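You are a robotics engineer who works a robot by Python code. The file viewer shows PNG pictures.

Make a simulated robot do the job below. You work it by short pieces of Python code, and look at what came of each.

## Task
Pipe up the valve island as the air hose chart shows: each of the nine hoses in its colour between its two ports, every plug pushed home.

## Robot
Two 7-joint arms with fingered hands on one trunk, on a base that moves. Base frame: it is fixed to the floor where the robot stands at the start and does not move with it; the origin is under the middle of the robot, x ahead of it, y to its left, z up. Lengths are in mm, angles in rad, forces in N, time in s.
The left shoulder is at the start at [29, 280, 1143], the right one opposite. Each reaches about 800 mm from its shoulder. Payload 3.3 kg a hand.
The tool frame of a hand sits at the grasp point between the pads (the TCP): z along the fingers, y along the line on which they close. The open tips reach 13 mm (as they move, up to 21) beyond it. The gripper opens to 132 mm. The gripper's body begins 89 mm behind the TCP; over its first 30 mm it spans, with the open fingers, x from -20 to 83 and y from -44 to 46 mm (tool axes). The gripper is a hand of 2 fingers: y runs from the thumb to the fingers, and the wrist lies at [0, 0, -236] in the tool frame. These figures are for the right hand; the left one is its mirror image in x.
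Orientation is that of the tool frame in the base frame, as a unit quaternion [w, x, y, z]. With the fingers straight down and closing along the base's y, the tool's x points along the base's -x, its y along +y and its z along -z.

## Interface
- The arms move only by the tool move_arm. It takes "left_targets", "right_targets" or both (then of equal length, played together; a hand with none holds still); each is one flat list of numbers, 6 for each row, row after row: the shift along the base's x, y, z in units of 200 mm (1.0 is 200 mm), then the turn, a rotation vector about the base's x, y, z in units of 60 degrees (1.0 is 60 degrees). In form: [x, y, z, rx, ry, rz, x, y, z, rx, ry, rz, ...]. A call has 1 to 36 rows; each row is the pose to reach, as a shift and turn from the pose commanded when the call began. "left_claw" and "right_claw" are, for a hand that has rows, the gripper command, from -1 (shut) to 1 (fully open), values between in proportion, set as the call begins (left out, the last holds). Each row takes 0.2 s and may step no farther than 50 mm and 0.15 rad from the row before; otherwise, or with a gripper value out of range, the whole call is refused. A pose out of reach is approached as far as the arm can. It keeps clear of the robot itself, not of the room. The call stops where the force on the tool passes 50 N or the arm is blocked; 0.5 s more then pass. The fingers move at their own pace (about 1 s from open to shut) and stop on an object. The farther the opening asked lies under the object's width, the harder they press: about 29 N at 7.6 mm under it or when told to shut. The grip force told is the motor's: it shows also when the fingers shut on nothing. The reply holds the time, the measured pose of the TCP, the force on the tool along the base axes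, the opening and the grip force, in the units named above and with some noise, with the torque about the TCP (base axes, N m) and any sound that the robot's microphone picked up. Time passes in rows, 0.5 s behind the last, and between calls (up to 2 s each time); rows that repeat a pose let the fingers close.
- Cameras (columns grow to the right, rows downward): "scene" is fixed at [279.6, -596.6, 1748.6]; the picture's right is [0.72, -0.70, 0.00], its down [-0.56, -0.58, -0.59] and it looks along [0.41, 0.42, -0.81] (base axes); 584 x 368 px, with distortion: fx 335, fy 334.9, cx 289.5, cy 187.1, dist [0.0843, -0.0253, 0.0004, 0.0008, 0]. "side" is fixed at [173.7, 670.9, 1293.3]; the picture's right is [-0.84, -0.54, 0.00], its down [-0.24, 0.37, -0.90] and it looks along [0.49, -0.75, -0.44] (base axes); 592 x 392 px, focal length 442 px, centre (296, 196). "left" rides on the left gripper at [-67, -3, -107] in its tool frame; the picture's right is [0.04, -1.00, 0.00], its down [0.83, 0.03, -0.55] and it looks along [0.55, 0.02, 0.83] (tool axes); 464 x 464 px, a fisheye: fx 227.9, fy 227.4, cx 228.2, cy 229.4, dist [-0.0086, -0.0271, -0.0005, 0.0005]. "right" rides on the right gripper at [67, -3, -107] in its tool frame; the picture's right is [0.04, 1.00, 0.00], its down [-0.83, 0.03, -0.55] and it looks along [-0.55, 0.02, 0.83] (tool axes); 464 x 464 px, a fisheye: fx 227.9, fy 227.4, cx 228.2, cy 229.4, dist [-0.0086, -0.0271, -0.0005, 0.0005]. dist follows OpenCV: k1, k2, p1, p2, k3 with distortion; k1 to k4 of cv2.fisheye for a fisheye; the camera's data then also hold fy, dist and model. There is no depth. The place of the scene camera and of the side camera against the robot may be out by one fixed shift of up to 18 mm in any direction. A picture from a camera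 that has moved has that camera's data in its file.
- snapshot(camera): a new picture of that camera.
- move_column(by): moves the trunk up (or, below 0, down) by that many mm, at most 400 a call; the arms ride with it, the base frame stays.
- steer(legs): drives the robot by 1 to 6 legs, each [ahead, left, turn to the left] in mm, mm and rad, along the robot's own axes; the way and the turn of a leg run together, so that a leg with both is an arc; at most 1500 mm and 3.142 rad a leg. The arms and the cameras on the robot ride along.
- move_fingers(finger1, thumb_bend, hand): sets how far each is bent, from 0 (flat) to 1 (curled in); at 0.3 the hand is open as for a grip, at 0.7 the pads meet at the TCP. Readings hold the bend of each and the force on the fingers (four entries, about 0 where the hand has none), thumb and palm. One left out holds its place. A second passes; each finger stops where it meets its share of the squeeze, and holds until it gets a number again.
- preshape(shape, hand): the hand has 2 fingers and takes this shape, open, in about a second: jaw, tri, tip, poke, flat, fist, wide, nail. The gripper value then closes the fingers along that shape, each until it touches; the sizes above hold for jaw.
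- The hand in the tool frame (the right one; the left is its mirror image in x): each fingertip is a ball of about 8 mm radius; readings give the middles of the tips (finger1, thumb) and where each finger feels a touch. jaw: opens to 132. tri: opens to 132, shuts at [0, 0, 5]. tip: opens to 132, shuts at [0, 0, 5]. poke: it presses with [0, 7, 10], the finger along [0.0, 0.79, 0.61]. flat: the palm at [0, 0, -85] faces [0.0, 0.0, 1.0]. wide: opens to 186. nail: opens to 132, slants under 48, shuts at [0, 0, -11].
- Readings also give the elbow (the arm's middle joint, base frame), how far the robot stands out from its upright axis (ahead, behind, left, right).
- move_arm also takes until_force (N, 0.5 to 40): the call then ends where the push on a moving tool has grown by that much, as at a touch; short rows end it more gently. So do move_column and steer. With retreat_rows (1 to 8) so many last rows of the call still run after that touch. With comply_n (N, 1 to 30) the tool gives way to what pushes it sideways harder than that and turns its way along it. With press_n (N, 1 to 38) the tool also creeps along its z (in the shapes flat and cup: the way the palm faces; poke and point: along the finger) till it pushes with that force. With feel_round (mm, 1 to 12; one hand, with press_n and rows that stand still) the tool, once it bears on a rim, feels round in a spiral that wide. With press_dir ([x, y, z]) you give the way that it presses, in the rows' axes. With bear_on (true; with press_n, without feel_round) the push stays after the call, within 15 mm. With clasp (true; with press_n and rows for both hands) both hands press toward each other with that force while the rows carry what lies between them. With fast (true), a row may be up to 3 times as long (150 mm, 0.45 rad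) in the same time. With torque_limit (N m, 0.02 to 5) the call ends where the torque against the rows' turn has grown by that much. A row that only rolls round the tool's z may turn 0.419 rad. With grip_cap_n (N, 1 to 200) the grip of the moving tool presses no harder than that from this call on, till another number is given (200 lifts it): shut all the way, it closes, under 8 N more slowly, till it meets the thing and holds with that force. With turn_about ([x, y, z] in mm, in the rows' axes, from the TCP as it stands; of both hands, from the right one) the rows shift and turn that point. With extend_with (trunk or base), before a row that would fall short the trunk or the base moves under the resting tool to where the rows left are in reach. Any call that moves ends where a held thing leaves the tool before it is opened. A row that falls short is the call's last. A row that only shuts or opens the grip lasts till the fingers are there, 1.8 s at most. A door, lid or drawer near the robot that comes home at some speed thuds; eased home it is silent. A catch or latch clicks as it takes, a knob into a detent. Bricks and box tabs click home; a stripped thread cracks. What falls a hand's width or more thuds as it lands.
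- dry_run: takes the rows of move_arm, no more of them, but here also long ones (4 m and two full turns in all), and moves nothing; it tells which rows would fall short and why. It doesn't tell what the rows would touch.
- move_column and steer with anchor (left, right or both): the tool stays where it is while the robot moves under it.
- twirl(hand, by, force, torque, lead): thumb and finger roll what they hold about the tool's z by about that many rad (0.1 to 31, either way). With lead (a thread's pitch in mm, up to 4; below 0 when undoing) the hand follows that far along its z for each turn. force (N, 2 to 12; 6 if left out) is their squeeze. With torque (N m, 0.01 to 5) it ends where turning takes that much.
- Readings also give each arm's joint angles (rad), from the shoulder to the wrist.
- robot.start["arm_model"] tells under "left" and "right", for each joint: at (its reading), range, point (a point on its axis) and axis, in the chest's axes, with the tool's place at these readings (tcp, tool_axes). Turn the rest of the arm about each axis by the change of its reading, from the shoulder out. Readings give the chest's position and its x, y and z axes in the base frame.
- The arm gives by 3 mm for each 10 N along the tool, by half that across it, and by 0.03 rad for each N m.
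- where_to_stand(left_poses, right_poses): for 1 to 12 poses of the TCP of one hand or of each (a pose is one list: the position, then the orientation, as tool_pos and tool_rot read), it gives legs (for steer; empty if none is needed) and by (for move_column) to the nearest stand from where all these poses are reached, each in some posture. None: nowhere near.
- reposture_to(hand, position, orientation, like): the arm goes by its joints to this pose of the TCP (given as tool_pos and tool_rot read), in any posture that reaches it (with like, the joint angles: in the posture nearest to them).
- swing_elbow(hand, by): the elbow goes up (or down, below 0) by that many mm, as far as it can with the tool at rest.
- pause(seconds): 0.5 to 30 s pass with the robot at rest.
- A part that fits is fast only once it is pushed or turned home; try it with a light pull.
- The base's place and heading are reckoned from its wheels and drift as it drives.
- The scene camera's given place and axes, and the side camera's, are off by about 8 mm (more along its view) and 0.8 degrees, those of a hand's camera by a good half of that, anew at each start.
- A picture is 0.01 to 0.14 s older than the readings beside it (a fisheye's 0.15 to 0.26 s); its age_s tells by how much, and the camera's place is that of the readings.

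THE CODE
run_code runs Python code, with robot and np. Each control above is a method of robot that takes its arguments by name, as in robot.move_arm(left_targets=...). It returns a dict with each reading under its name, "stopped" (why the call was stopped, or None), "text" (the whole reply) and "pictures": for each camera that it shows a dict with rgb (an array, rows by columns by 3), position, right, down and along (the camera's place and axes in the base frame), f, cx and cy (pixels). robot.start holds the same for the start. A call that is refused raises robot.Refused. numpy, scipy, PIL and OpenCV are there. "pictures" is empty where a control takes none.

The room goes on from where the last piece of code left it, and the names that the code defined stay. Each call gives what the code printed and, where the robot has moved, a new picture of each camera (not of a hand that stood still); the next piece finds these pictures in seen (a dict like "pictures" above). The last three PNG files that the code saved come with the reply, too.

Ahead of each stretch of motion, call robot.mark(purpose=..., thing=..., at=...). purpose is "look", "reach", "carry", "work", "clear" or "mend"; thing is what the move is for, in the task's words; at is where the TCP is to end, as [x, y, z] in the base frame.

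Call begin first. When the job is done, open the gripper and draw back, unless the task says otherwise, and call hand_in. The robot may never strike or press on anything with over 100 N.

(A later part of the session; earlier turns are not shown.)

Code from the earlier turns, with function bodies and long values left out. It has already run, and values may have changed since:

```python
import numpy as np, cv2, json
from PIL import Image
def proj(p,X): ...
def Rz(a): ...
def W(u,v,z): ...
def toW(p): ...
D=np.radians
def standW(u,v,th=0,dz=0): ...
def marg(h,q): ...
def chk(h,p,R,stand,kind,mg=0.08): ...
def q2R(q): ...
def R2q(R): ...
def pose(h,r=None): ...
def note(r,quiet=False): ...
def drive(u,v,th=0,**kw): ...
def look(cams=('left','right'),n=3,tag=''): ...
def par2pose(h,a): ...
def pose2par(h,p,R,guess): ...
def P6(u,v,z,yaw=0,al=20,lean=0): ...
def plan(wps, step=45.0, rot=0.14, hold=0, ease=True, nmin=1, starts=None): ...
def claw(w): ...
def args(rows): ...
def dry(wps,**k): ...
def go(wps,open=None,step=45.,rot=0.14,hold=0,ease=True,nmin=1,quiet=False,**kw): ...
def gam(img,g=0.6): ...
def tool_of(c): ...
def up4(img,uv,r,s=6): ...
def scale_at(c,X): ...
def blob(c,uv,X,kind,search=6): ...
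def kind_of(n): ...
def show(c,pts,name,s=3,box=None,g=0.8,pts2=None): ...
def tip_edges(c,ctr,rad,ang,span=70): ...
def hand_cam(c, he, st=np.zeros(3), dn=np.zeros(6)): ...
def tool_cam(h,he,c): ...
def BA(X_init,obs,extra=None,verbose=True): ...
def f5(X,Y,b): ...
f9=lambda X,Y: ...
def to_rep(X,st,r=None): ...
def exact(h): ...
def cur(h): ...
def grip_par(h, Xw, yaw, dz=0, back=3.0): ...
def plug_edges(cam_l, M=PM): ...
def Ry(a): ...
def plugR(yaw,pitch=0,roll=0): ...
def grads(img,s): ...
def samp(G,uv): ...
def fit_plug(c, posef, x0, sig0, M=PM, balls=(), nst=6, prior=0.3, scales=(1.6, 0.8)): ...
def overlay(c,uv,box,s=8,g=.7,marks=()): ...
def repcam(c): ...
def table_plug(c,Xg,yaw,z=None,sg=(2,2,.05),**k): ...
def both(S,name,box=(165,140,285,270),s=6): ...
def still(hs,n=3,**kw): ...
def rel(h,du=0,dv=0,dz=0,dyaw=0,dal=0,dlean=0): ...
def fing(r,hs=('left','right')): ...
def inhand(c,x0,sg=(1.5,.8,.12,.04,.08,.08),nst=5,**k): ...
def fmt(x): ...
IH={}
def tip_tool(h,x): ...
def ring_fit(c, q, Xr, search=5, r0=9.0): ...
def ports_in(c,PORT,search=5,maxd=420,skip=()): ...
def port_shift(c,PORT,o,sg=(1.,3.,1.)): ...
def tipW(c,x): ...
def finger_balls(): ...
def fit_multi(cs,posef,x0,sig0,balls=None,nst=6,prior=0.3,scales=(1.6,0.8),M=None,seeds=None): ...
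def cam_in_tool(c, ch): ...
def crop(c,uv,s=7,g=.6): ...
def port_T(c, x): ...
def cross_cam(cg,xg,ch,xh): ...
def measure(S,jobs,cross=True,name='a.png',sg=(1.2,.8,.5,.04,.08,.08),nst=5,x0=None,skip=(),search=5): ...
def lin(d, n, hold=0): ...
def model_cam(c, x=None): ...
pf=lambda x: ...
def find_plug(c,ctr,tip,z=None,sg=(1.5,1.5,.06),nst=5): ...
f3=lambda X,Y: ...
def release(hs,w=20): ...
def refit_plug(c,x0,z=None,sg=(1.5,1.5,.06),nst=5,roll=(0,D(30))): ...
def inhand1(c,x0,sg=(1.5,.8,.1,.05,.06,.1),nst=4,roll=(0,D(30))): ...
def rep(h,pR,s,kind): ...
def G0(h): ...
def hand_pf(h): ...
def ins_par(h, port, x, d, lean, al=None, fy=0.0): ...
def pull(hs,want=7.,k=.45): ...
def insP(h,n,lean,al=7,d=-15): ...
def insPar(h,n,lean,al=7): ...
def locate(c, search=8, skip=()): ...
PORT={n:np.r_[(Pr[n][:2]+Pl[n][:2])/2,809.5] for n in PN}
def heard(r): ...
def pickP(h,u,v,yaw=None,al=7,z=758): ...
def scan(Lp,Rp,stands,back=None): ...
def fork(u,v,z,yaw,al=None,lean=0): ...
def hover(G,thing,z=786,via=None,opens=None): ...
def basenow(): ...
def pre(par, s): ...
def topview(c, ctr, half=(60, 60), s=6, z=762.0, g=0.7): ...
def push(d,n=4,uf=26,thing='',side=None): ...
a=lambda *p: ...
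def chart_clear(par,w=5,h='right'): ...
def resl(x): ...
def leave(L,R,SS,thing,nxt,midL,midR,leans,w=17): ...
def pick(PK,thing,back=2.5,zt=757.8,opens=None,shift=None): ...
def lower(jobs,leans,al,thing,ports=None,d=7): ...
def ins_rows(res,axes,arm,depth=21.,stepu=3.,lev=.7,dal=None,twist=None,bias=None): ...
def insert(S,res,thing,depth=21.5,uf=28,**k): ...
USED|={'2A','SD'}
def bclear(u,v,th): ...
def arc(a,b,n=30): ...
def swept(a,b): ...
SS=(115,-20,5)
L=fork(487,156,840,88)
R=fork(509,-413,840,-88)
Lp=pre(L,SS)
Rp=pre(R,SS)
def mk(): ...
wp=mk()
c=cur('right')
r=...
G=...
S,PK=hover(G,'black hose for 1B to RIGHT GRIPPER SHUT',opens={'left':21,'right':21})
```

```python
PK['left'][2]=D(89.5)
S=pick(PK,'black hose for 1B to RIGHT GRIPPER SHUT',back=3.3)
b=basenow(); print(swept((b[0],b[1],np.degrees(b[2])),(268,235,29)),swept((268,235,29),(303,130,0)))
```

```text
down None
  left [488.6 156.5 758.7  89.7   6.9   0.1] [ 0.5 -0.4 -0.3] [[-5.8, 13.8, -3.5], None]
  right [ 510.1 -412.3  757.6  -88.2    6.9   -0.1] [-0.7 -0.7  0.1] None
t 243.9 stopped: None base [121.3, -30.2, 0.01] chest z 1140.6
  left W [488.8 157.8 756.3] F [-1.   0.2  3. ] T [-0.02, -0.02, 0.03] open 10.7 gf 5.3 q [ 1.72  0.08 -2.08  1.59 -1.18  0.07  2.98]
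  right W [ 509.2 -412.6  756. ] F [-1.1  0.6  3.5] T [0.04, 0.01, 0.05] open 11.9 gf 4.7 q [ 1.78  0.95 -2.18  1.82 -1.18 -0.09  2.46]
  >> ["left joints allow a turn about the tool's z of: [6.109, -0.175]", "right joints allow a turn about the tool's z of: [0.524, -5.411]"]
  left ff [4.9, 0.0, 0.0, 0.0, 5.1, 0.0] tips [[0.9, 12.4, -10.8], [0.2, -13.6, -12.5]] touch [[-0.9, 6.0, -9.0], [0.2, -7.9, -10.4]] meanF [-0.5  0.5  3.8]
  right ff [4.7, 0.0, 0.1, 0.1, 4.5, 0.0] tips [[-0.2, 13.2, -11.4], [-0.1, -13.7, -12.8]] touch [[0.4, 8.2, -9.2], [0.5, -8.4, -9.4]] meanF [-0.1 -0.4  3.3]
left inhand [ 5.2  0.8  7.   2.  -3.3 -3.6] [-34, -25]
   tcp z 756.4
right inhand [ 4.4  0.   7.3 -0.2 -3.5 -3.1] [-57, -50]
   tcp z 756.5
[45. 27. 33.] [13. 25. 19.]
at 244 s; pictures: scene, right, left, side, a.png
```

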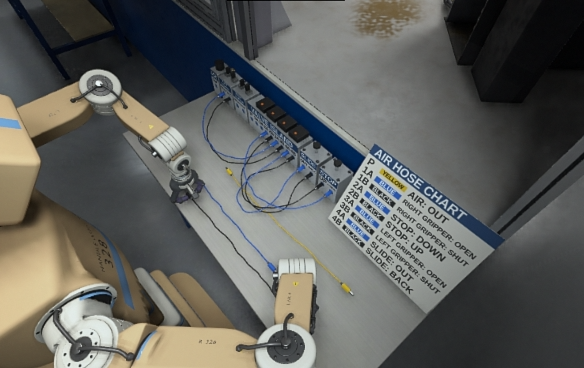

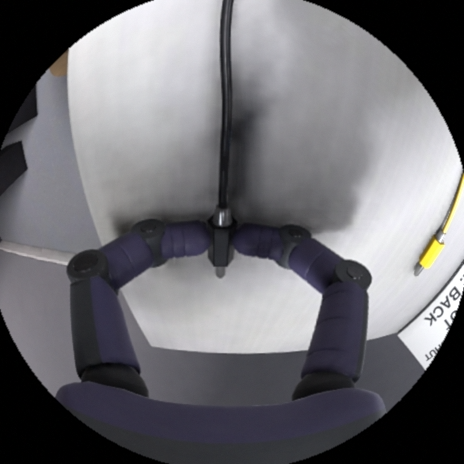

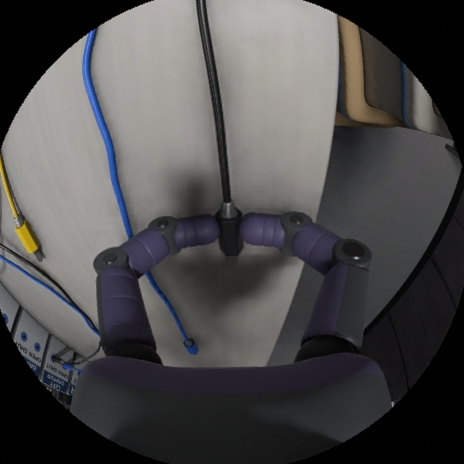

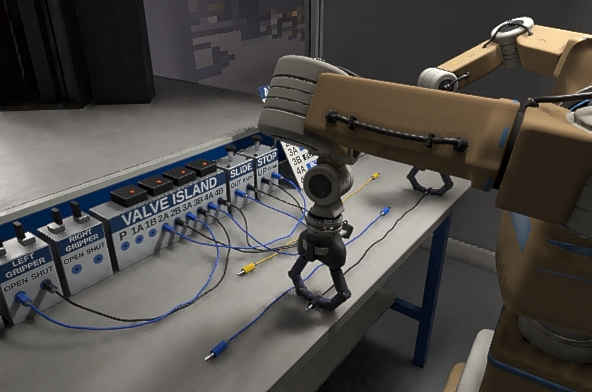

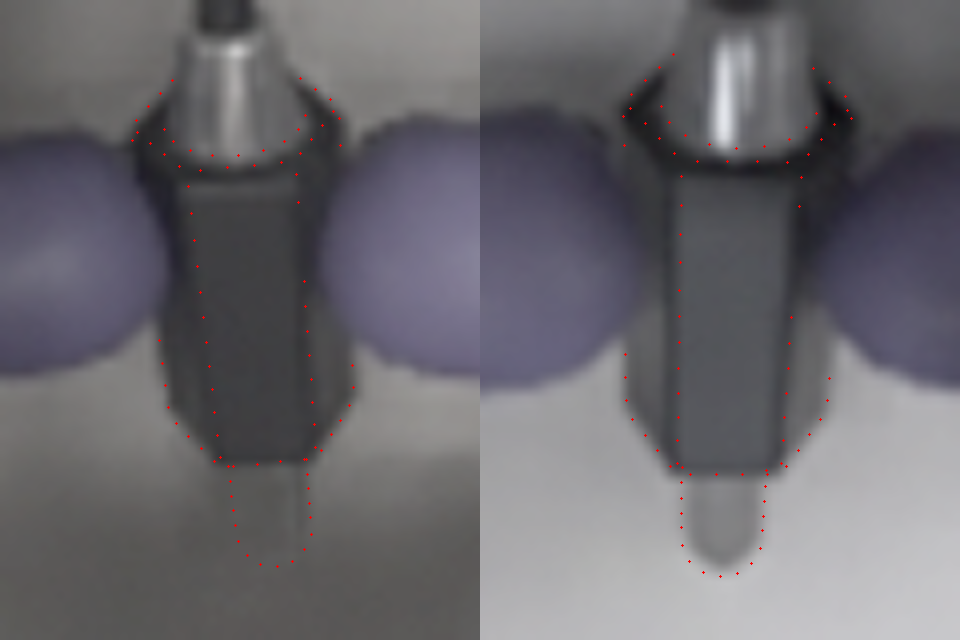

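```python
def lift2(thing,at):
    robot.mark(purpose='carry',thing=thing,at=at)
    l=cur('left'); r_=cur('right')
    wp={'left':[l+[0,0,8,0,0,0],l+[0,-1,18,D(-1),0,0]],'right':[r_+[0,0,8,0,0,0],r_+[0,1,18,D(1),0,0]]}
    r=go(wp,step=8,open={'left':0,'right':0},grip_cap_n=25,quiet=True); print(r['stopped'],[(r[h+'_grip_width'],r[h+'_gripper_force']) for h in ('left','right')]); return r
def inh(hs=('left','right')):
    S=look(list(hs),3,'lift'); ims=[]
    for h in hs:
        IH[h],im=inhand1(S[h],[IH[h][0]-.5,0,5.4,0,-.02],sg=(1.5,.8,.6,.05,.06,.1),roll=(0,)); ims.append(im)
    Image.fromarray(np.hstack(ims)).save('a.png'); return S
SS=(268,235,29)
L=pre(P6(625,525,950,55,10,0),SS); R=pre(P6(785,242,950,-8,14,4),SS); print(fmt(L),fmt(R))
wp={'left':[P6(495,150,850,75,7),P6(530,130,915,50,9),L],'right':[P6(512,-395,850,-78,7),P6(550,-320,915,-55,10),R]}
r=dry(wp)
if 'short' not in r['text']:
    r=lift2('black hose for 1B to RIGHT GRIPPER SHUT',W(785,242,950).round().tolist())
    if r['stopped'] is None: r=go(wp)
    if r['stopped'] is None: r=drive(SS[0],SS[1],D(SS[2]))
    print(basenow(),fmt(cur('left')),fmt(cur('right')))
    S=inh()
```

```text
[567.1 100.5 950.   31.2  10.    0. ] [ 599.  -223.   950.   -31.8   14.     4. ]
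10 rows: every row is in reach
left fingertips at the last pose, as now bent (base frame): [[577.0, 43.0, 961.0], [565.0, 66.0, 961.0]]
right fingertips at the last pose, as now bent (base frame): [[585.0, -256.0, 960.0], [569.0, -278.0, 961.0]]
None [(6.8, 25.0), (6.7, 24.4)]
t 248.0 stopped: None base [121.3, -30.2, 0.01] chest z 1144.4
  left W [566.9 100.3 949.6] F [-0.5 -0.3 -0.6] T [0.01, 0.03, 0.0] open 6.4 gf 25.3 q [ 2.2  -0.11 -2.1   1.38 -1.16  0.52  1.92]
  right W [ 600.5 -223.8  948.9] F [-1.4  0.1 -0.5] T [-0.01, -0.02, 0.0] open 6.7 gf 24.8 q [ 2.24  0.26 -2.17  1.65 -1.27  0.35  1.89]
  >> ["left joints allow a turn about the tool's z of: [2.443, -1.222]", "right joints allow a turn about the tool's z of: [1.047, -5.061]"]
t 250.6 stopped: None base [283.3, 212.2, 0.418] chest z 1143.8
  left W [623.4 523.7 947.7] F [0.5 0.  0.5] T [0.02, -0.05, 0.0] open 6.3 gf 25.1 q [ 2.2  -0.11 -2.1   1.38 -1.16  0.52  1.92]
  right W [784.8 240.5 949.4] F [ 0.1  0.1 -0.1] T [-0.06, 0.04, 0.02] open 6.7 gf 25.0 q [ 2.24  0.26 -2.17  1.65 -1.27  0.35  1.89]
[265.44 234.16   0.5 ] [623.8 525.6 949.2  54.8  10.   -0. ] [783.7 240.3 949.7  -7.8  14.2   3.9]
left inhand [ 3.8  0.4  5.5  0.4 -0.6  4.2] [-41]
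right inhand [ 3.3 -0.2  5.  -1.5  1.8  2.8] [-61]
at 251 s; pictures: scene, right, left, side, a.png
```

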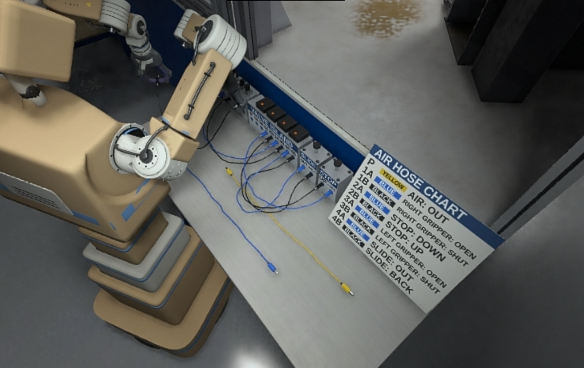

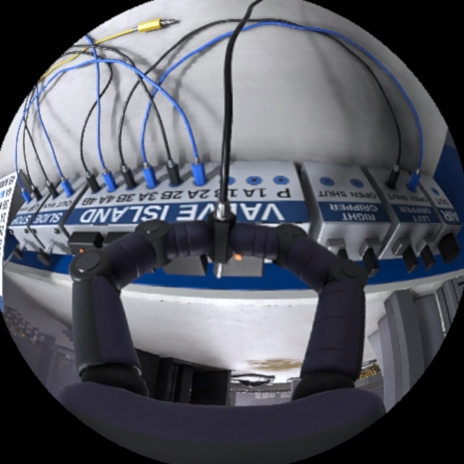

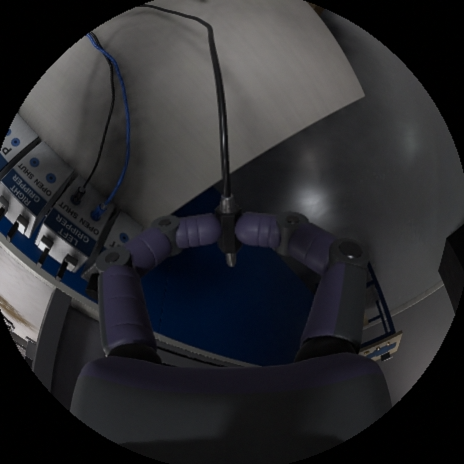

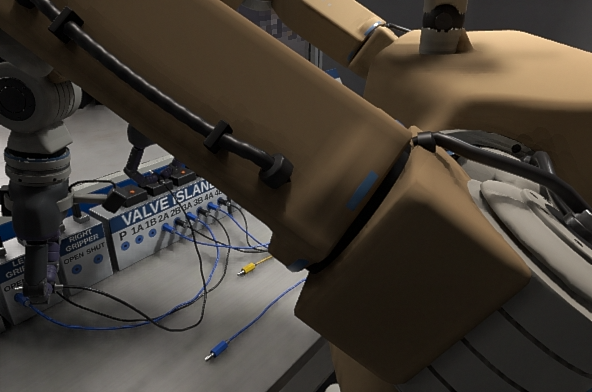

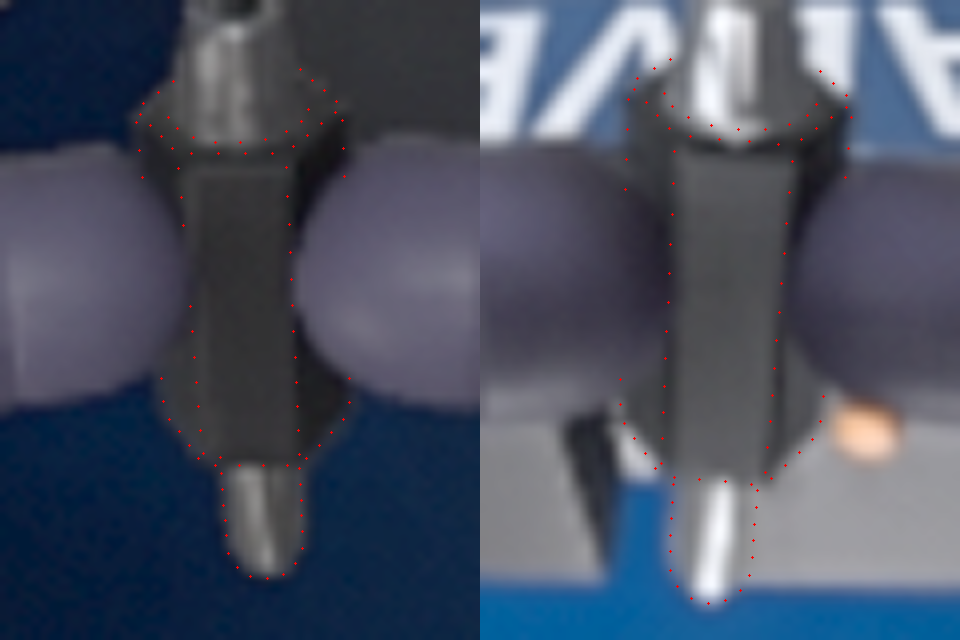

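```python
c=look(['right'],4,'high')['right']; PLr=locate(c,search=10,skip=USED); print(PLr['1B'].round(1),PORT['1B'].round(1))
uv=proj(repcam(c),np.array([W(*PLr[n]) for n in ('2A','1B','1A','P','RS','RO')]))
Image.fromarray(overlay(c,[],(180,150,380,230),5,.8,marks=uv)).save('b.png')
PORT0={k:v.copy() for k,v in PORT.items()}
```

```text
right shift [ 1.7 -3.8  0.   0.  -0.  -0.3] ['RO', 'RS', 'P', '1A'] maxres 0.1
[853.1 225.3 809.5] [851.5 229.4 809.5]
at 251 s; pictures: b.png
```

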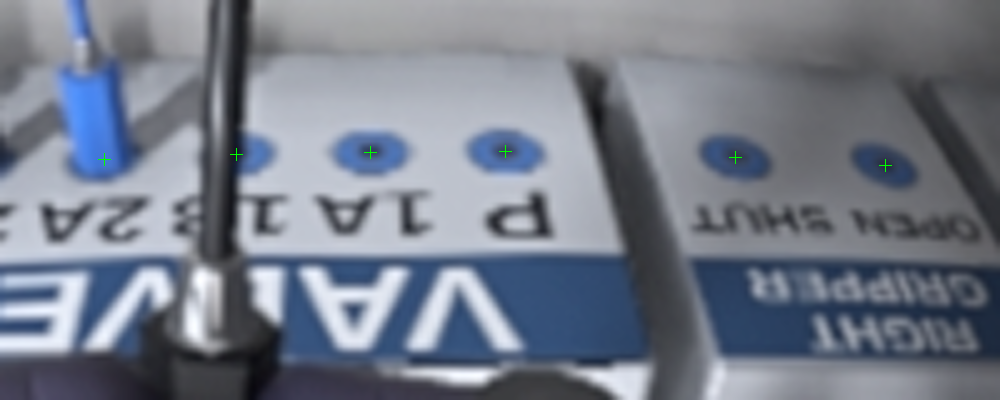

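```python
PORT.update({k:v.copy() for k,v in PLr.items()})
S,res=lower({'right':'1B'},{'right':11},{'right':5},'black hose for 1B to RIGHT GRIPPER SHUT',ports={'right':PORT['1B']})
```

```text
right 1B [853.1 225.3 809.5] [814.5 223.8 800.8   1.5   4.7  11.1]
6 rows: every row is in reach
right fingertips at the last pose, as now bent (base frame): [[831.0, 172.0, 810.0], [829.0, 149.0, 815.0]]
t 253.5 stopped: None base [283.1, 211.9, 0.418] chest z 1144.8
  left W [623.8 523.4 949.7] F [ 0.   0.9 -0.6] T [0.02, -0.03, -0.02] open 6.3 gf 25.0 q [ 2.2  -0.11 -2.1   1.39 -1.16  0.52  1.92]
  right W [816.4 224.3 800.5] F [-0.6  0.7 -0.3] T [0.01, -0.03, 0.0] open 6.6 gf 24.7 q [ 1.82  0.16 -2.31  1.19 -1.17  0.35  1.48]
  >> ["right joints allow a turn about the tool's z of: [1.745, -4.538]"]
  right ff [21.3, 0.0, 0.0, 0.1, 20.7, 0.1] tips [[-0.6, 10.8, -12.5], [0.0, -11.9, -12.3]] touch [[-0.1, 5.1, -7.0], [0.0, -6.3, -7.1]] meanF [ 0.1 -0.   0. ]
right shift [ 0.   0.9  0.3 -0.  -0.   0. ] ['RO', 'RS', '1A', '1B'] maxres 0.1
right 1B inhand [ 3.2 -0.2  5.  -1.2  1.3  1.7] -56 [(-56, [5.0, -1.3, 1.2]), (-56, [5.0, -1.2, 1.2]), (-56, [5.0, -1.2, 1.2]), (-56, [5.0, -1.0, 1.2])]
   port-tip [6.1 0.2 0.5] axis [1.4 6.1]
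at 254 s; pictures: scene, right, side, a.png
```

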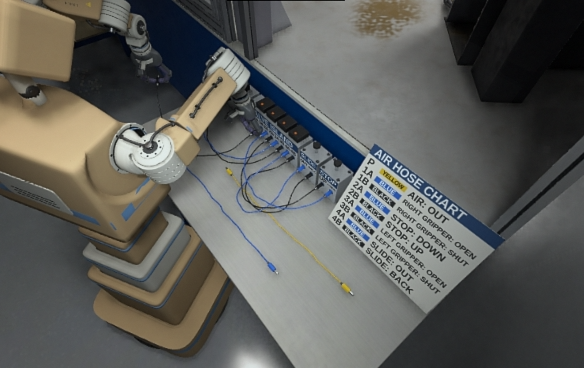

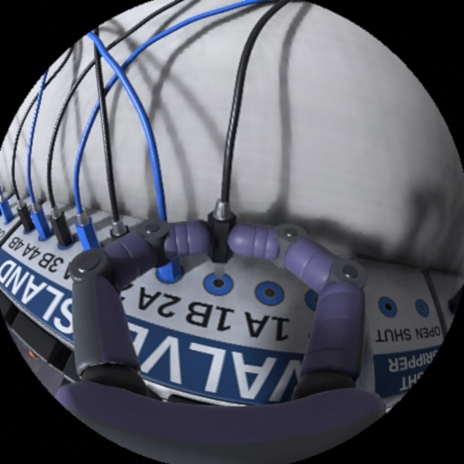

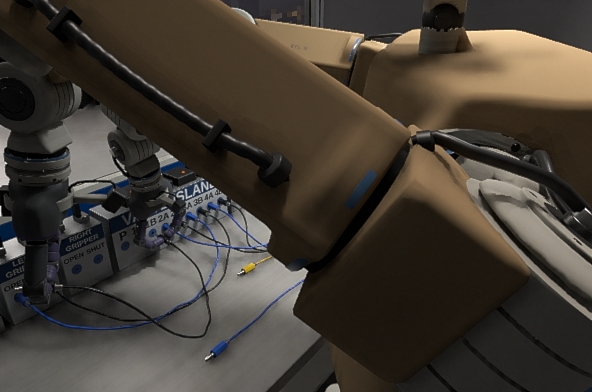

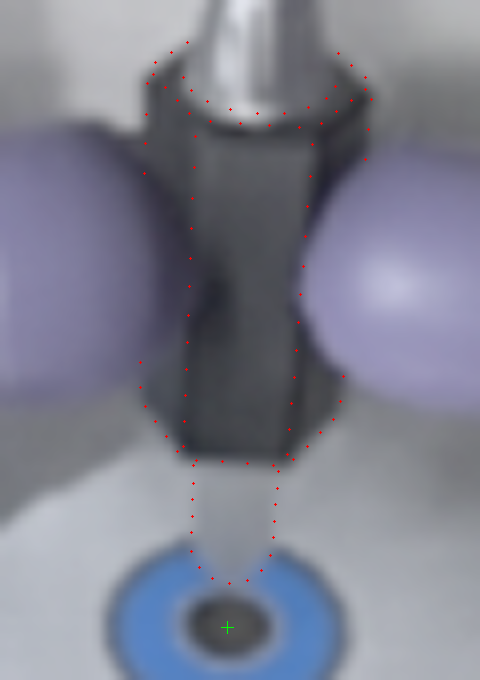

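```python
r=insert(S,res,'black hose plug into 1B',depth=22,bias={'right':(-.3,1.0)})
S2=look(('right',),4,'in')
Image.fromarray(overlay(S2['right'],[],(130,190,290,300),4,.6)).save('b.png')
```

```text
t 256.2 stopped: None base [283.1, 212.0, 0.418] chest z 1144.6
  left W [621.7 522.5 948.5] F [ 0.2 -1.  -0.6] T [0.0, -0.01, 0.0] open 6.3 gf 24.8 q [ 2.2  -0.11 -2.11  1.38 -1.15  0.52  1.92]
  right W [838.9 226.6 803.6] F [-14.2  -1.5  -3.2] T [0.01, -0.05, 0.01] open 5.8 gf 25.1 q [ 1.79  0.1  -2.38  0.98 -1.17  0.46  1.37]
  >> ["right joints allow a turn about the tool's z of: [1.92, -4.363]", 'heard: snap']
  right ff [21.2, 0.0, 0.0, 0.0, 21.7, 0.0] tips [[0.1, 10.2, -10.6], [0.0, -11.9, -12.3]] touch [[-1.8, 4.6, -5.9], [-2.4, -6.5, -6.0]] meanF None
at 256 s; pictures: scene, right, side, b.png
```

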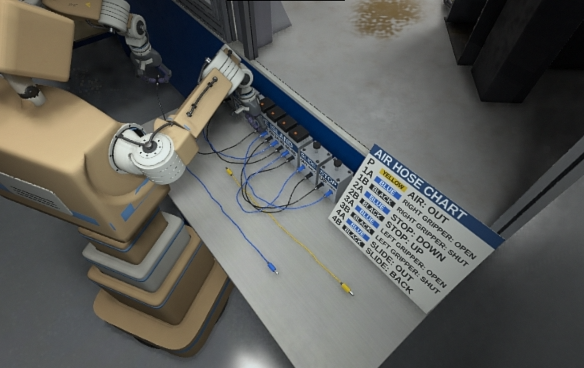

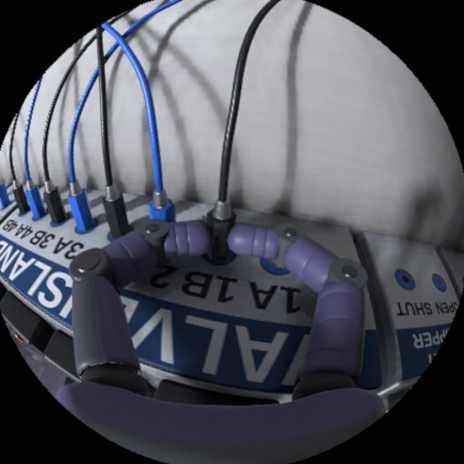

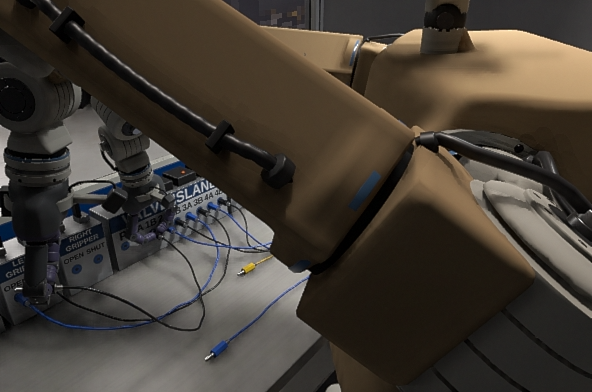

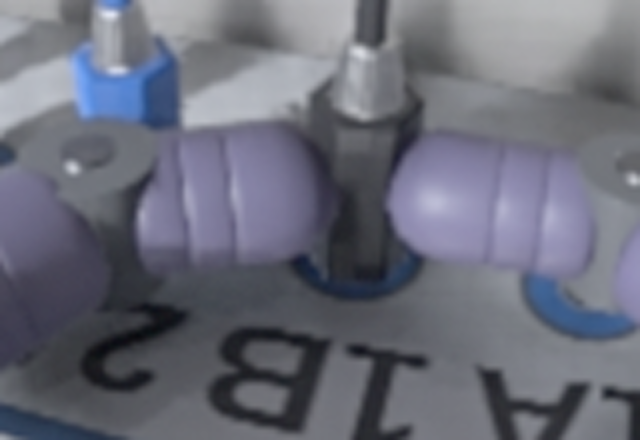

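```python
robot.mark(purpose='work',thing='light pull on the black plug in 1B',at=(exact('right')[0]+W(-2,0,0)).round().tolist())
ok=pull(['right'],k=.47); print(ok)
b=basenow(); b=(b[0],b[1],np.degrees(b[2]))
for e in [(303,130,0),(303,110,0),(300,100,0),(298,110,-2),(303,85,0)]:
    print(e,swept(b,e),rep('left',insP('left','RS',0,6,-21),standW(e[0],e[1],D(e[2])),'ins'))
for P_ in [P6(625,525,950,55,10,0),P6(660,520,940,35,10,0),P6(690,520,930,25,10,0)]:
    print(fmt(P_))
    for s in arc(b,(300,100,0),4): print('    ',rep('left',par2pose('left',P_),standW(s[0],s[1],D(s[2])),'pick'))
```

```text
right pull cmd -10.0 F [ 9.6  0.4 -3.1] moved [-0.6  0.9  1. ] grip 25.4 []
True
(303, 130, 0) [15. 28. 21.]  0.0 el0.79 j2  0.06 j5 -1.02 j7  0.86
(303, 110, 0) [19. 27. 20.]  0.0 el0.85 j2  0.11 j5 -0.97 j7  0.88
(300, 100, 0) [22. 27. 21.]  0.0 el0.84 j2  0.12 j5 -0.95 j7  0.88
(298, 110, -2) [19. 28. 23.]  0.0 el0.90 j2  0.17 j5 -0.98 j7  0.89
(303, 85, 0) [23. 26. 18.]  0.0 el0.86 j2  0.17 j5 -0.98 j7  0.83
[625. 525. 950.  55.  10.   0.]
      0.0 el1.30 j2 -0.10 j5 -1.27 j7  1.83
      0.0 el1.73 j2  0.27 j5 -1.21 j7  2.01
      0.0 el2.01 j2  0.63 j5 -1.27 j7  2.04
      0.0 el2.19 j2  0.98 j5 -1.39 j7  1.96
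[660. 520. 940.  35.  10.   0.]
      0.0 el1.10 j2 -0.15 j5 -1.27 j7  1.37
      0.0 el1.58 j2  0.26 j5 -1.24 j7  1.56
      0.0 el1.90 j2  0.59 j5 -1.16 j7  1.64
      0.0 el2.06 j2  0.99 j5 -1.36 j7  1.55
[690. 520. 930.  25.  10.   0.]
      0.0 el0.84 j2 -0.26 j5 -1.22 j7  1.09
      0.0 el1.45 j2  0.17 j5 -1.06 j7  1.37
      0.0 el1.77 j2  0.53 j5 -1.07 j7  1.41
      0.0 el1.93 j2  0.94 j5 -1.27 j7  1.31
at 257 s; pictures: scene, side
```

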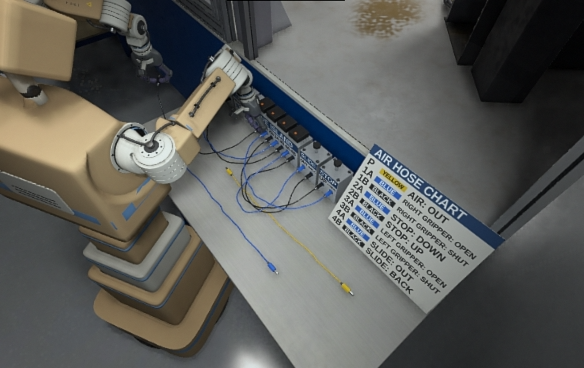

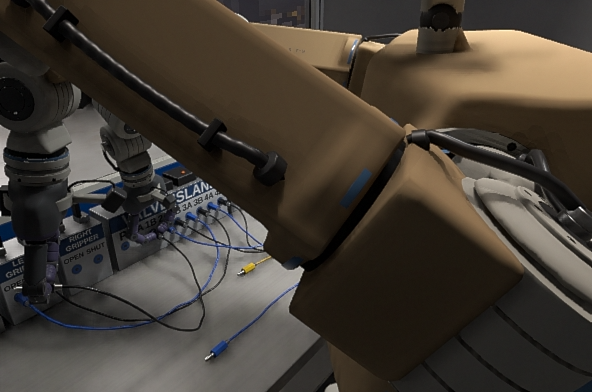

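```python
USED|={'1B'}
def relpose(x,y,z,yaw,al=7,lean=0):
    b=basenow(); d=Rz(b[2])@np.array([x,y,0.]); return P6(b[0]+d[0],b[1]+d[1],z,yaw+np.degrees(b[2]),al,lean)
def mk():
    c=cur('right'); l=cur('left'); e=P6(650,520,935,38,10,0); s=np.sin(c[5]); Rp=relpose(355,-405,890,-88)
    return {'right':[c+[-8,22*s,22,0,0,0],c+[-35,50*s,60,D(-5),D(2),0],P6(785,160,885,-30,7,4),Rp],'left':[l+(e-l)*k for k in (.1,.3,.6,1)]}
wp=mk(); print(fmt(wp['right'][-1])); r=dry(wp)
if 'short' not in r['text']:
    robot.mark(purpose='clear',thing='black hose plug in 1B',at=W(*wp['right'][-1][:3]).round().tolist())
    r=release(['right'],17); print(r['stopped'],r['right_grip_width'],toW(r['right_contact_force']).round(1),r.get('right_touch'))
    r=go(mk())
    if r['stopped'] is None:
        robot.mark(purpose='carry',thing='black hose for 1B to RIGHT GRIPPER SHUT',at=W(650,520,935).round().tolist())
        r=drive(300,100,0,anchor='left')
    print(basenow(),fmt(cur('left')),fmt(cur('right')))
```

```text
[770.9  47.6 890.  -59.5   7.    0. ]
10 rows: every row is in reach
left fingertips at the last pose, as now bent (base frame): [[695.0, 457.0, 946.0], [682.0, 476.0, 947.0]]
right fingertips at the last pose, as now bent (base frame): [[776.0, -9.0, 901.0], [756.0, -19.0, 902.0]]
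None 17.0 [-0.8 -0.7 -0.7] None
t 262.5 stopped: None base [283.1, 211.9, 0.418] chest z 1145.4
  left W [650.2 518.4 934.4] F [-0.4 -0.5 -0.1] T [-0.02, 0.04, -0.02] open 6.3 gf 25.1 q [ 2.17 -0.15 -2.18  1.29 -1.04  0.54  1.62]
  right W [767.3  46.  890. ] F [-0.2 -0.6  0.1] T [0.03, 0.01, 0.0] open 17.0 gf 0.0 q [ 2.24  0.92 -2.26  2.01 -1.36  0.19  2.52]
  >> ["left joints allow a turn about the tool's z of: [1.396, -1.571]", "right joints allow a turn about the tool's z of: [0.524, -5.411]"]
t 267.2 stopped: None base [305.5, 79.9, -0.08] chest z 1146.5
  left W [649.8 521.8 934.8] F [0.9 0.5 0.1] T [0.02, 0.0, 0.01] open 6.3 gf 24.8 q [ 2.57  0.97 -2.48  2.14 -1.28  0.21  1.65]
  right W [ 651.5 -300.5  892.2] F [ 0.6 -0.6 -0.4] T [0.03, 0.03, 0.01] open 17.0 gf 0.0 q [ 2.24  0.91 -2.26  2.01 -1.36  0.19  2.51]
[298.14 104.06   0.  ] [648.  523.5 934.2  38.2   9.7  -0.1] [ 651.2 -301.8  891.1  -87.6    6.9   -0.1]
at 267 s; pictures: scene, right, left, side
```

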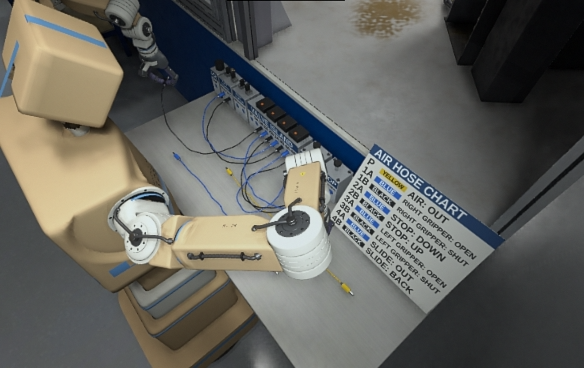

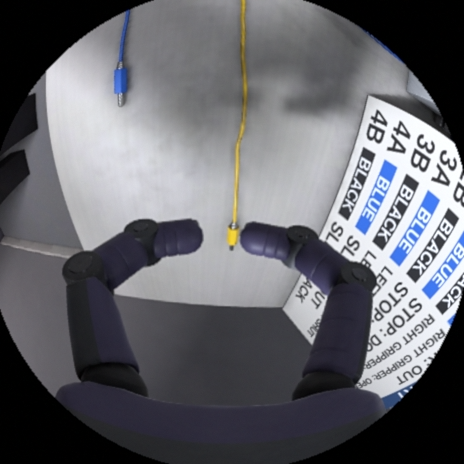

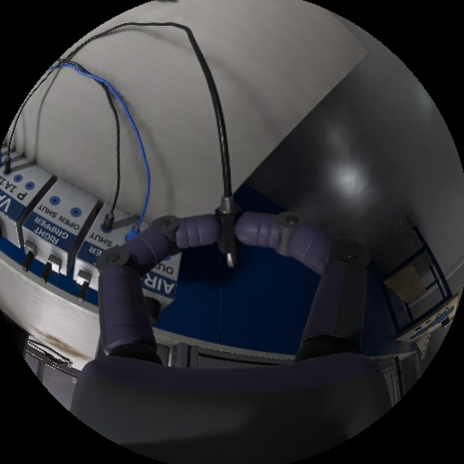

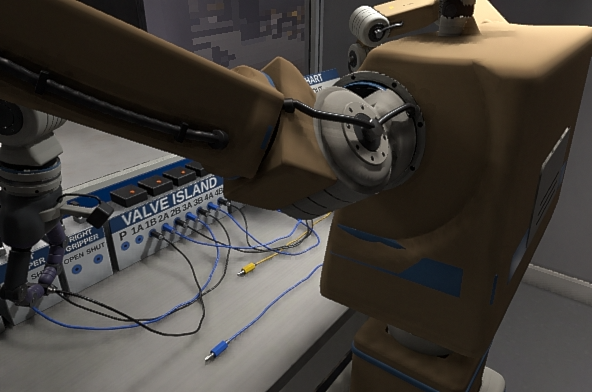

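```python
PORT.update({k:v.copy() for k,v in PORT0.items()})
c=look(['left'],4,'high')['left']; PLl=locate(c,search=8,skip=USED); print(PLl['RS'].round(1),PORT['RS'].round(1))
uv=proj(repcam(c),np.array([W(*PLl[n]) for n in ('1A','P','RS','RO')]))
Image.fromarray(overlay(c,[],(0,150,160,250),6,.6,marks=uv)).save('b.png')
a=ins_par('left',PLl['RS'],IH['left'],9,0,6); print(fmt(a))
wp={'left':[P6(735,455,890,8,11,0),P6(790,378,850,-6,10,0),a+[-3,2,20,D(-2),D(2),0],a]}
r=dry(wp,step=40)
```

```text
left shift [ 2.   0.3 -0.6  0.1  0.  -0.1] ['RO', 'RS', 'P'] maxres 0.1
[853.  351.6 808.3] [851.4 351.3 809.5]
[811.9 351.2 799.8  -0.4   6.   -0. ]
9 rows: every row is in reach
left fingertips at the last pose, as now bent (base frame): [[836.0, 272.0, 811.0], [838.0, 295.0, 812.0]]
at 267 s; pictures: scene, side, b.png
```

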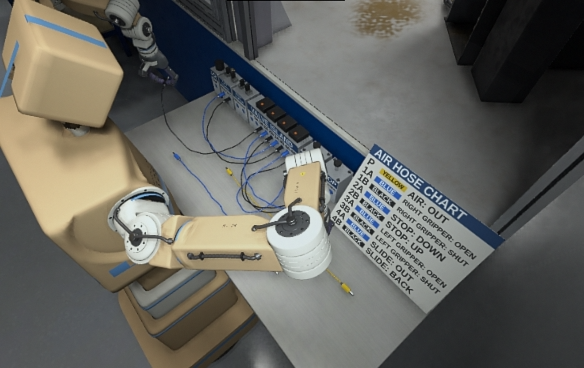

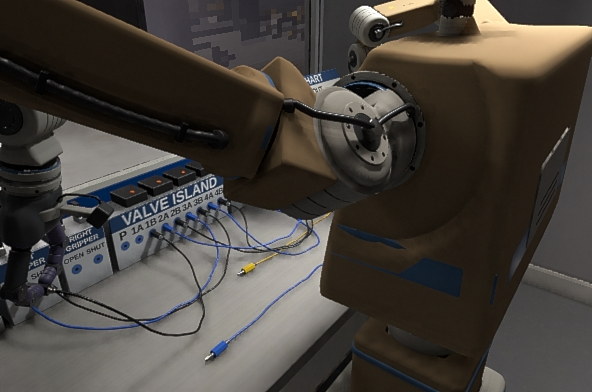

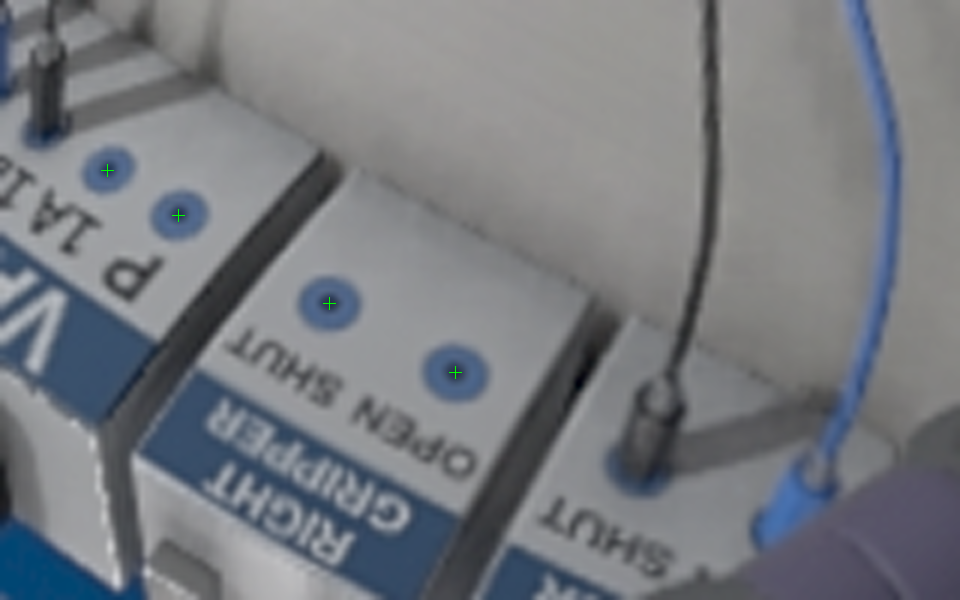

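```python
robot.mark(purpose='carry',thing='black hose for 1B to RIGHT GRIPPER SHUT',at=W(*a[:3]).round().tolist())
r=go(wp,step=40,hold=3); fing(r,['left'])
S=look(['left'],4,'pre'); res=measure(S,{'left':'RS'},cross=False,sg=(1.5,.6,.1,.04,.06,.08),skip=USED)
```

```text
t 269.7 stopped: None base [305.5, 80.0, -0.08] chest z 1147.3
  left W [813.2 348.5 801.5] F [0.  0.  0.2] T [0.01, -0.04, 0.02] open 6.3 gf 25.6 q [ 1.78  0.3  -2.17  1.2  -1.03  0.26  0.94]
  right W [ 652.1 -301.8  891. ] F [-0.3 -0.7 -0.5] T [0.02, 0.03, 0.04] open 17.0 gf 0.1 q [ 2.24  0.92 -2.26  2.01 -1.36  0.18  2.52]
  >> ["left joints allow a turn about the tool's z of: [4.189, -2.269]"]
  left ff [21.3, 0.0, 0.0, 0.0, 21.7, 0.0] tips [[-0.1, 10.7, -11.1], [0.1, -12.1, -12.4]] touch [[0.3, 4.1, -6.1], [0.1, -7.2, -7.0]] meanF [ 0.5  0.3 -0.3]
left shift [ 2.  -2.5  0.5 -0.  -0.  -0.5] ['AIR', 'RO', 'RS', 'P'] maxres 0.1
left RS inhand [ 4.4  0.7  5.5  0.8 -2.3  2.5] -64 [(-64, [5.5, 0.8, -2.3]), (-64, [5.5, 0.5, -2.1]), (-64, [5.5, 0.6, -2.1]), (-63, [5.5, 0.4, -1.9])]
   port-tip [ 9.  -0.7  0.9] axis [0.2 3.7]
at 270 s; pictures: scene, left, side, a.png
```

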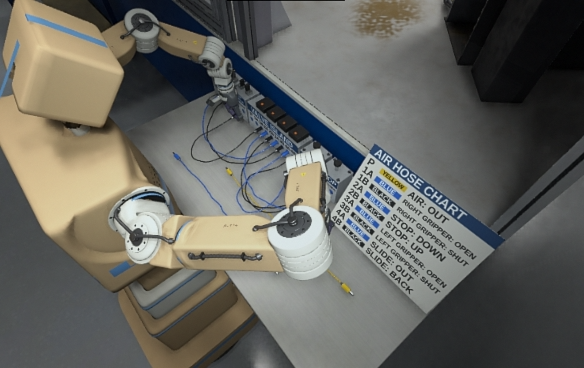

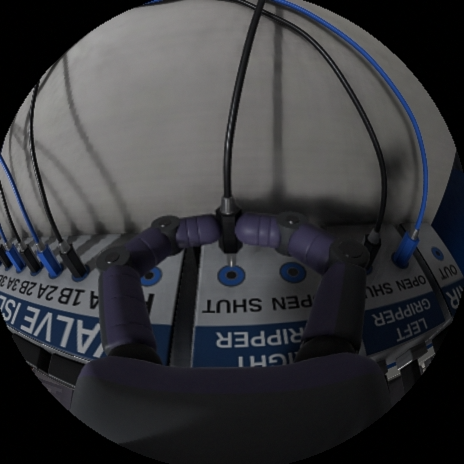

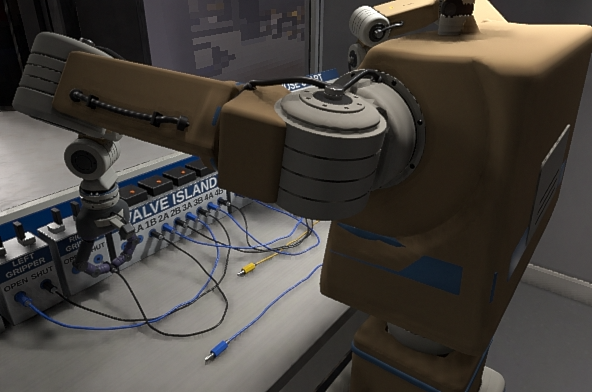

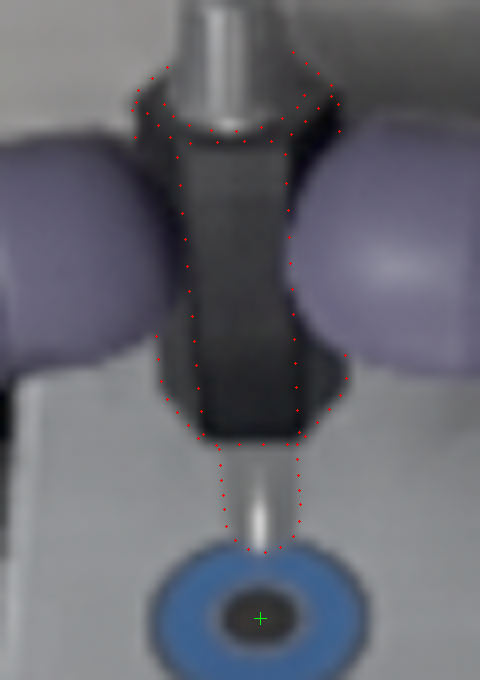

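```python
r=insert(S,res,'black hose plug into RIGHT GRIPPER SHUT',depth=22,bias={'left':(0,.6)})
S2=look(('left',),4,'in')
Image.fromarray(overlay(S2['left'],[],(130,190,290,300),4,.6)).save('b.png')
```

```text
t 272.3 stopped: None base [305.5, 80.0, -0.08] chest z 1145.4
  left W [838.  348.5 803.1] F [-15.7   1.1   1.5] T [-0.03, -0.08, -0.01] open 6.2 gf 25.2 q [ 1.73  0.18 -2.19  0.91 -1.07  0.38  0.8 ]
  right W [ 651.8 -301.8  891. ] F [-1.2 -0.4  0.2] T [-0.01, -0.01, 0.01] open 17.0 gf 0.1 q [ 2.24  0.91 -2.26  2.   -1.36  0.19  2.51]
  >> ["left joints allow a turn about the tool's z of: [4.014, -2.793]", 'heard: snap']
  left ff [23.3, 0.1, 0.0, 0.0, 24.0, 0.1] tips [[-0.1, 10.7, -11.1], [0.1, -12.1, -12.4]] touch [[1.1, 4.7, -5.8], [0.7, -7.3, -6.7]] meanF None
at 272 s; pictures: scene, left, side, b.png
```

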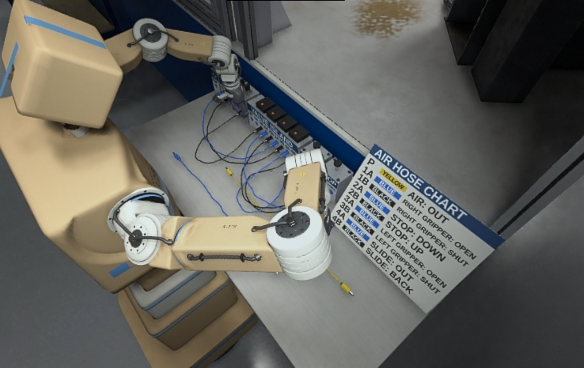

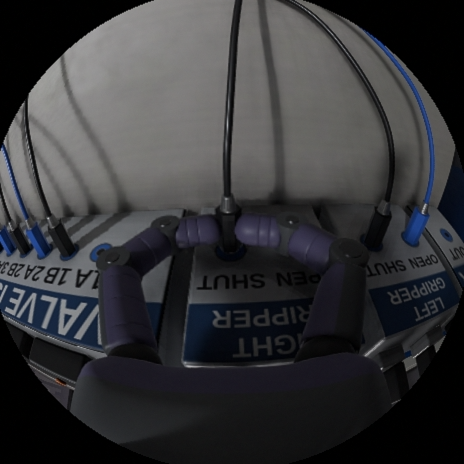

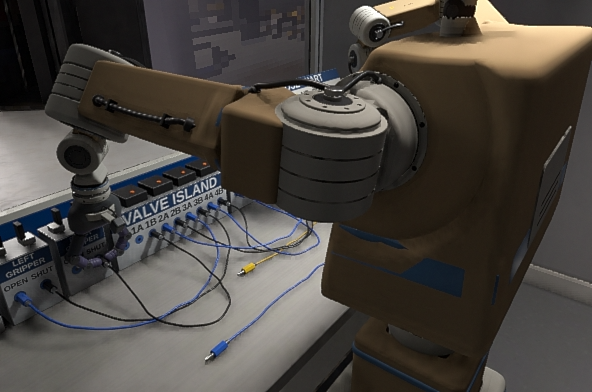

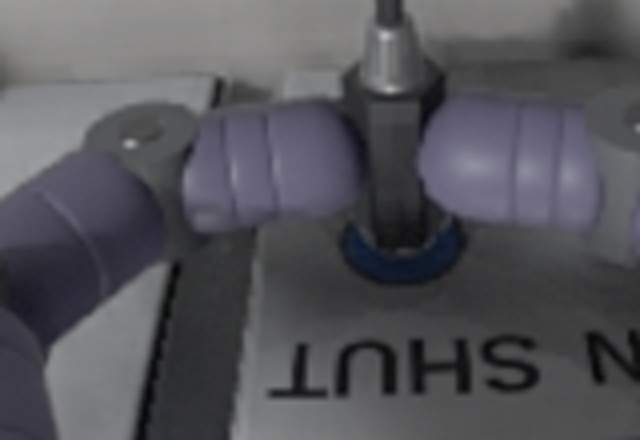

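```python
robot.mark(purpose='work',thing='light pull on the black plug in RIGHT GRIPPER SHUT',at=(exact('left')[0]+W(-2,0,0)).round().tolist())
ok=pull(['left'],k=.46); print(ok)
S2=look(('left','scene'),4,'in')
Image.fromarray(overlay(S2['left'],[],(130,190,290,300),4,.6)).save('b.png')
Image.fromarray(topview(S2['scene'],(640,150),(220,350),1.8,g=.8)).save('a.png')
scan((540,343),(546,-233),[(170,160,4),(175,150,5),(180,130,5),(185,110,5),(170,120,3)])
```

```text
left pull cmd -10.5 F [ 8.3  0.3 -1. ] moved [-0.9 -0.3 -0.3] grip 24.9 []
True
(170, 160, 4) L  0.0 el1.55 j2  0.14 j5 -1.29 j7  2.91 | R  0.0 el1.83 j2  0.87 j5 -1.05 j7  2.54
(175, 150, 5) L  0.0 el1.58 j2  0.14 j5 -1.23 j7  2.92 | R  0.0 el1.89 j2  0.88 j5 -1.06 j7  2.59
(180, 130, 5) L  0.0 el1.64 j2  0.22 j5 -1.27 j7  2.90 | R  0.0 el1.93 j2  0.84 j5 -1.06 j7  2.68
(185, 110, 5) L  0.0 el1.70 j2  0.27 j5 -1.21 j7  2.90 | R  0.0 el1.97 j2  0.78 j5 -1.06 j7  2.76
(170, 120, 3) L  0.0 el1.67 j2  0.25 j5 -1.18 j7  2.91 | R  0.0 el1.85 j2  0.74 j5 -1.06 j7  2.67
at 273 s; pictures: scene, side, b.png, a.png
```

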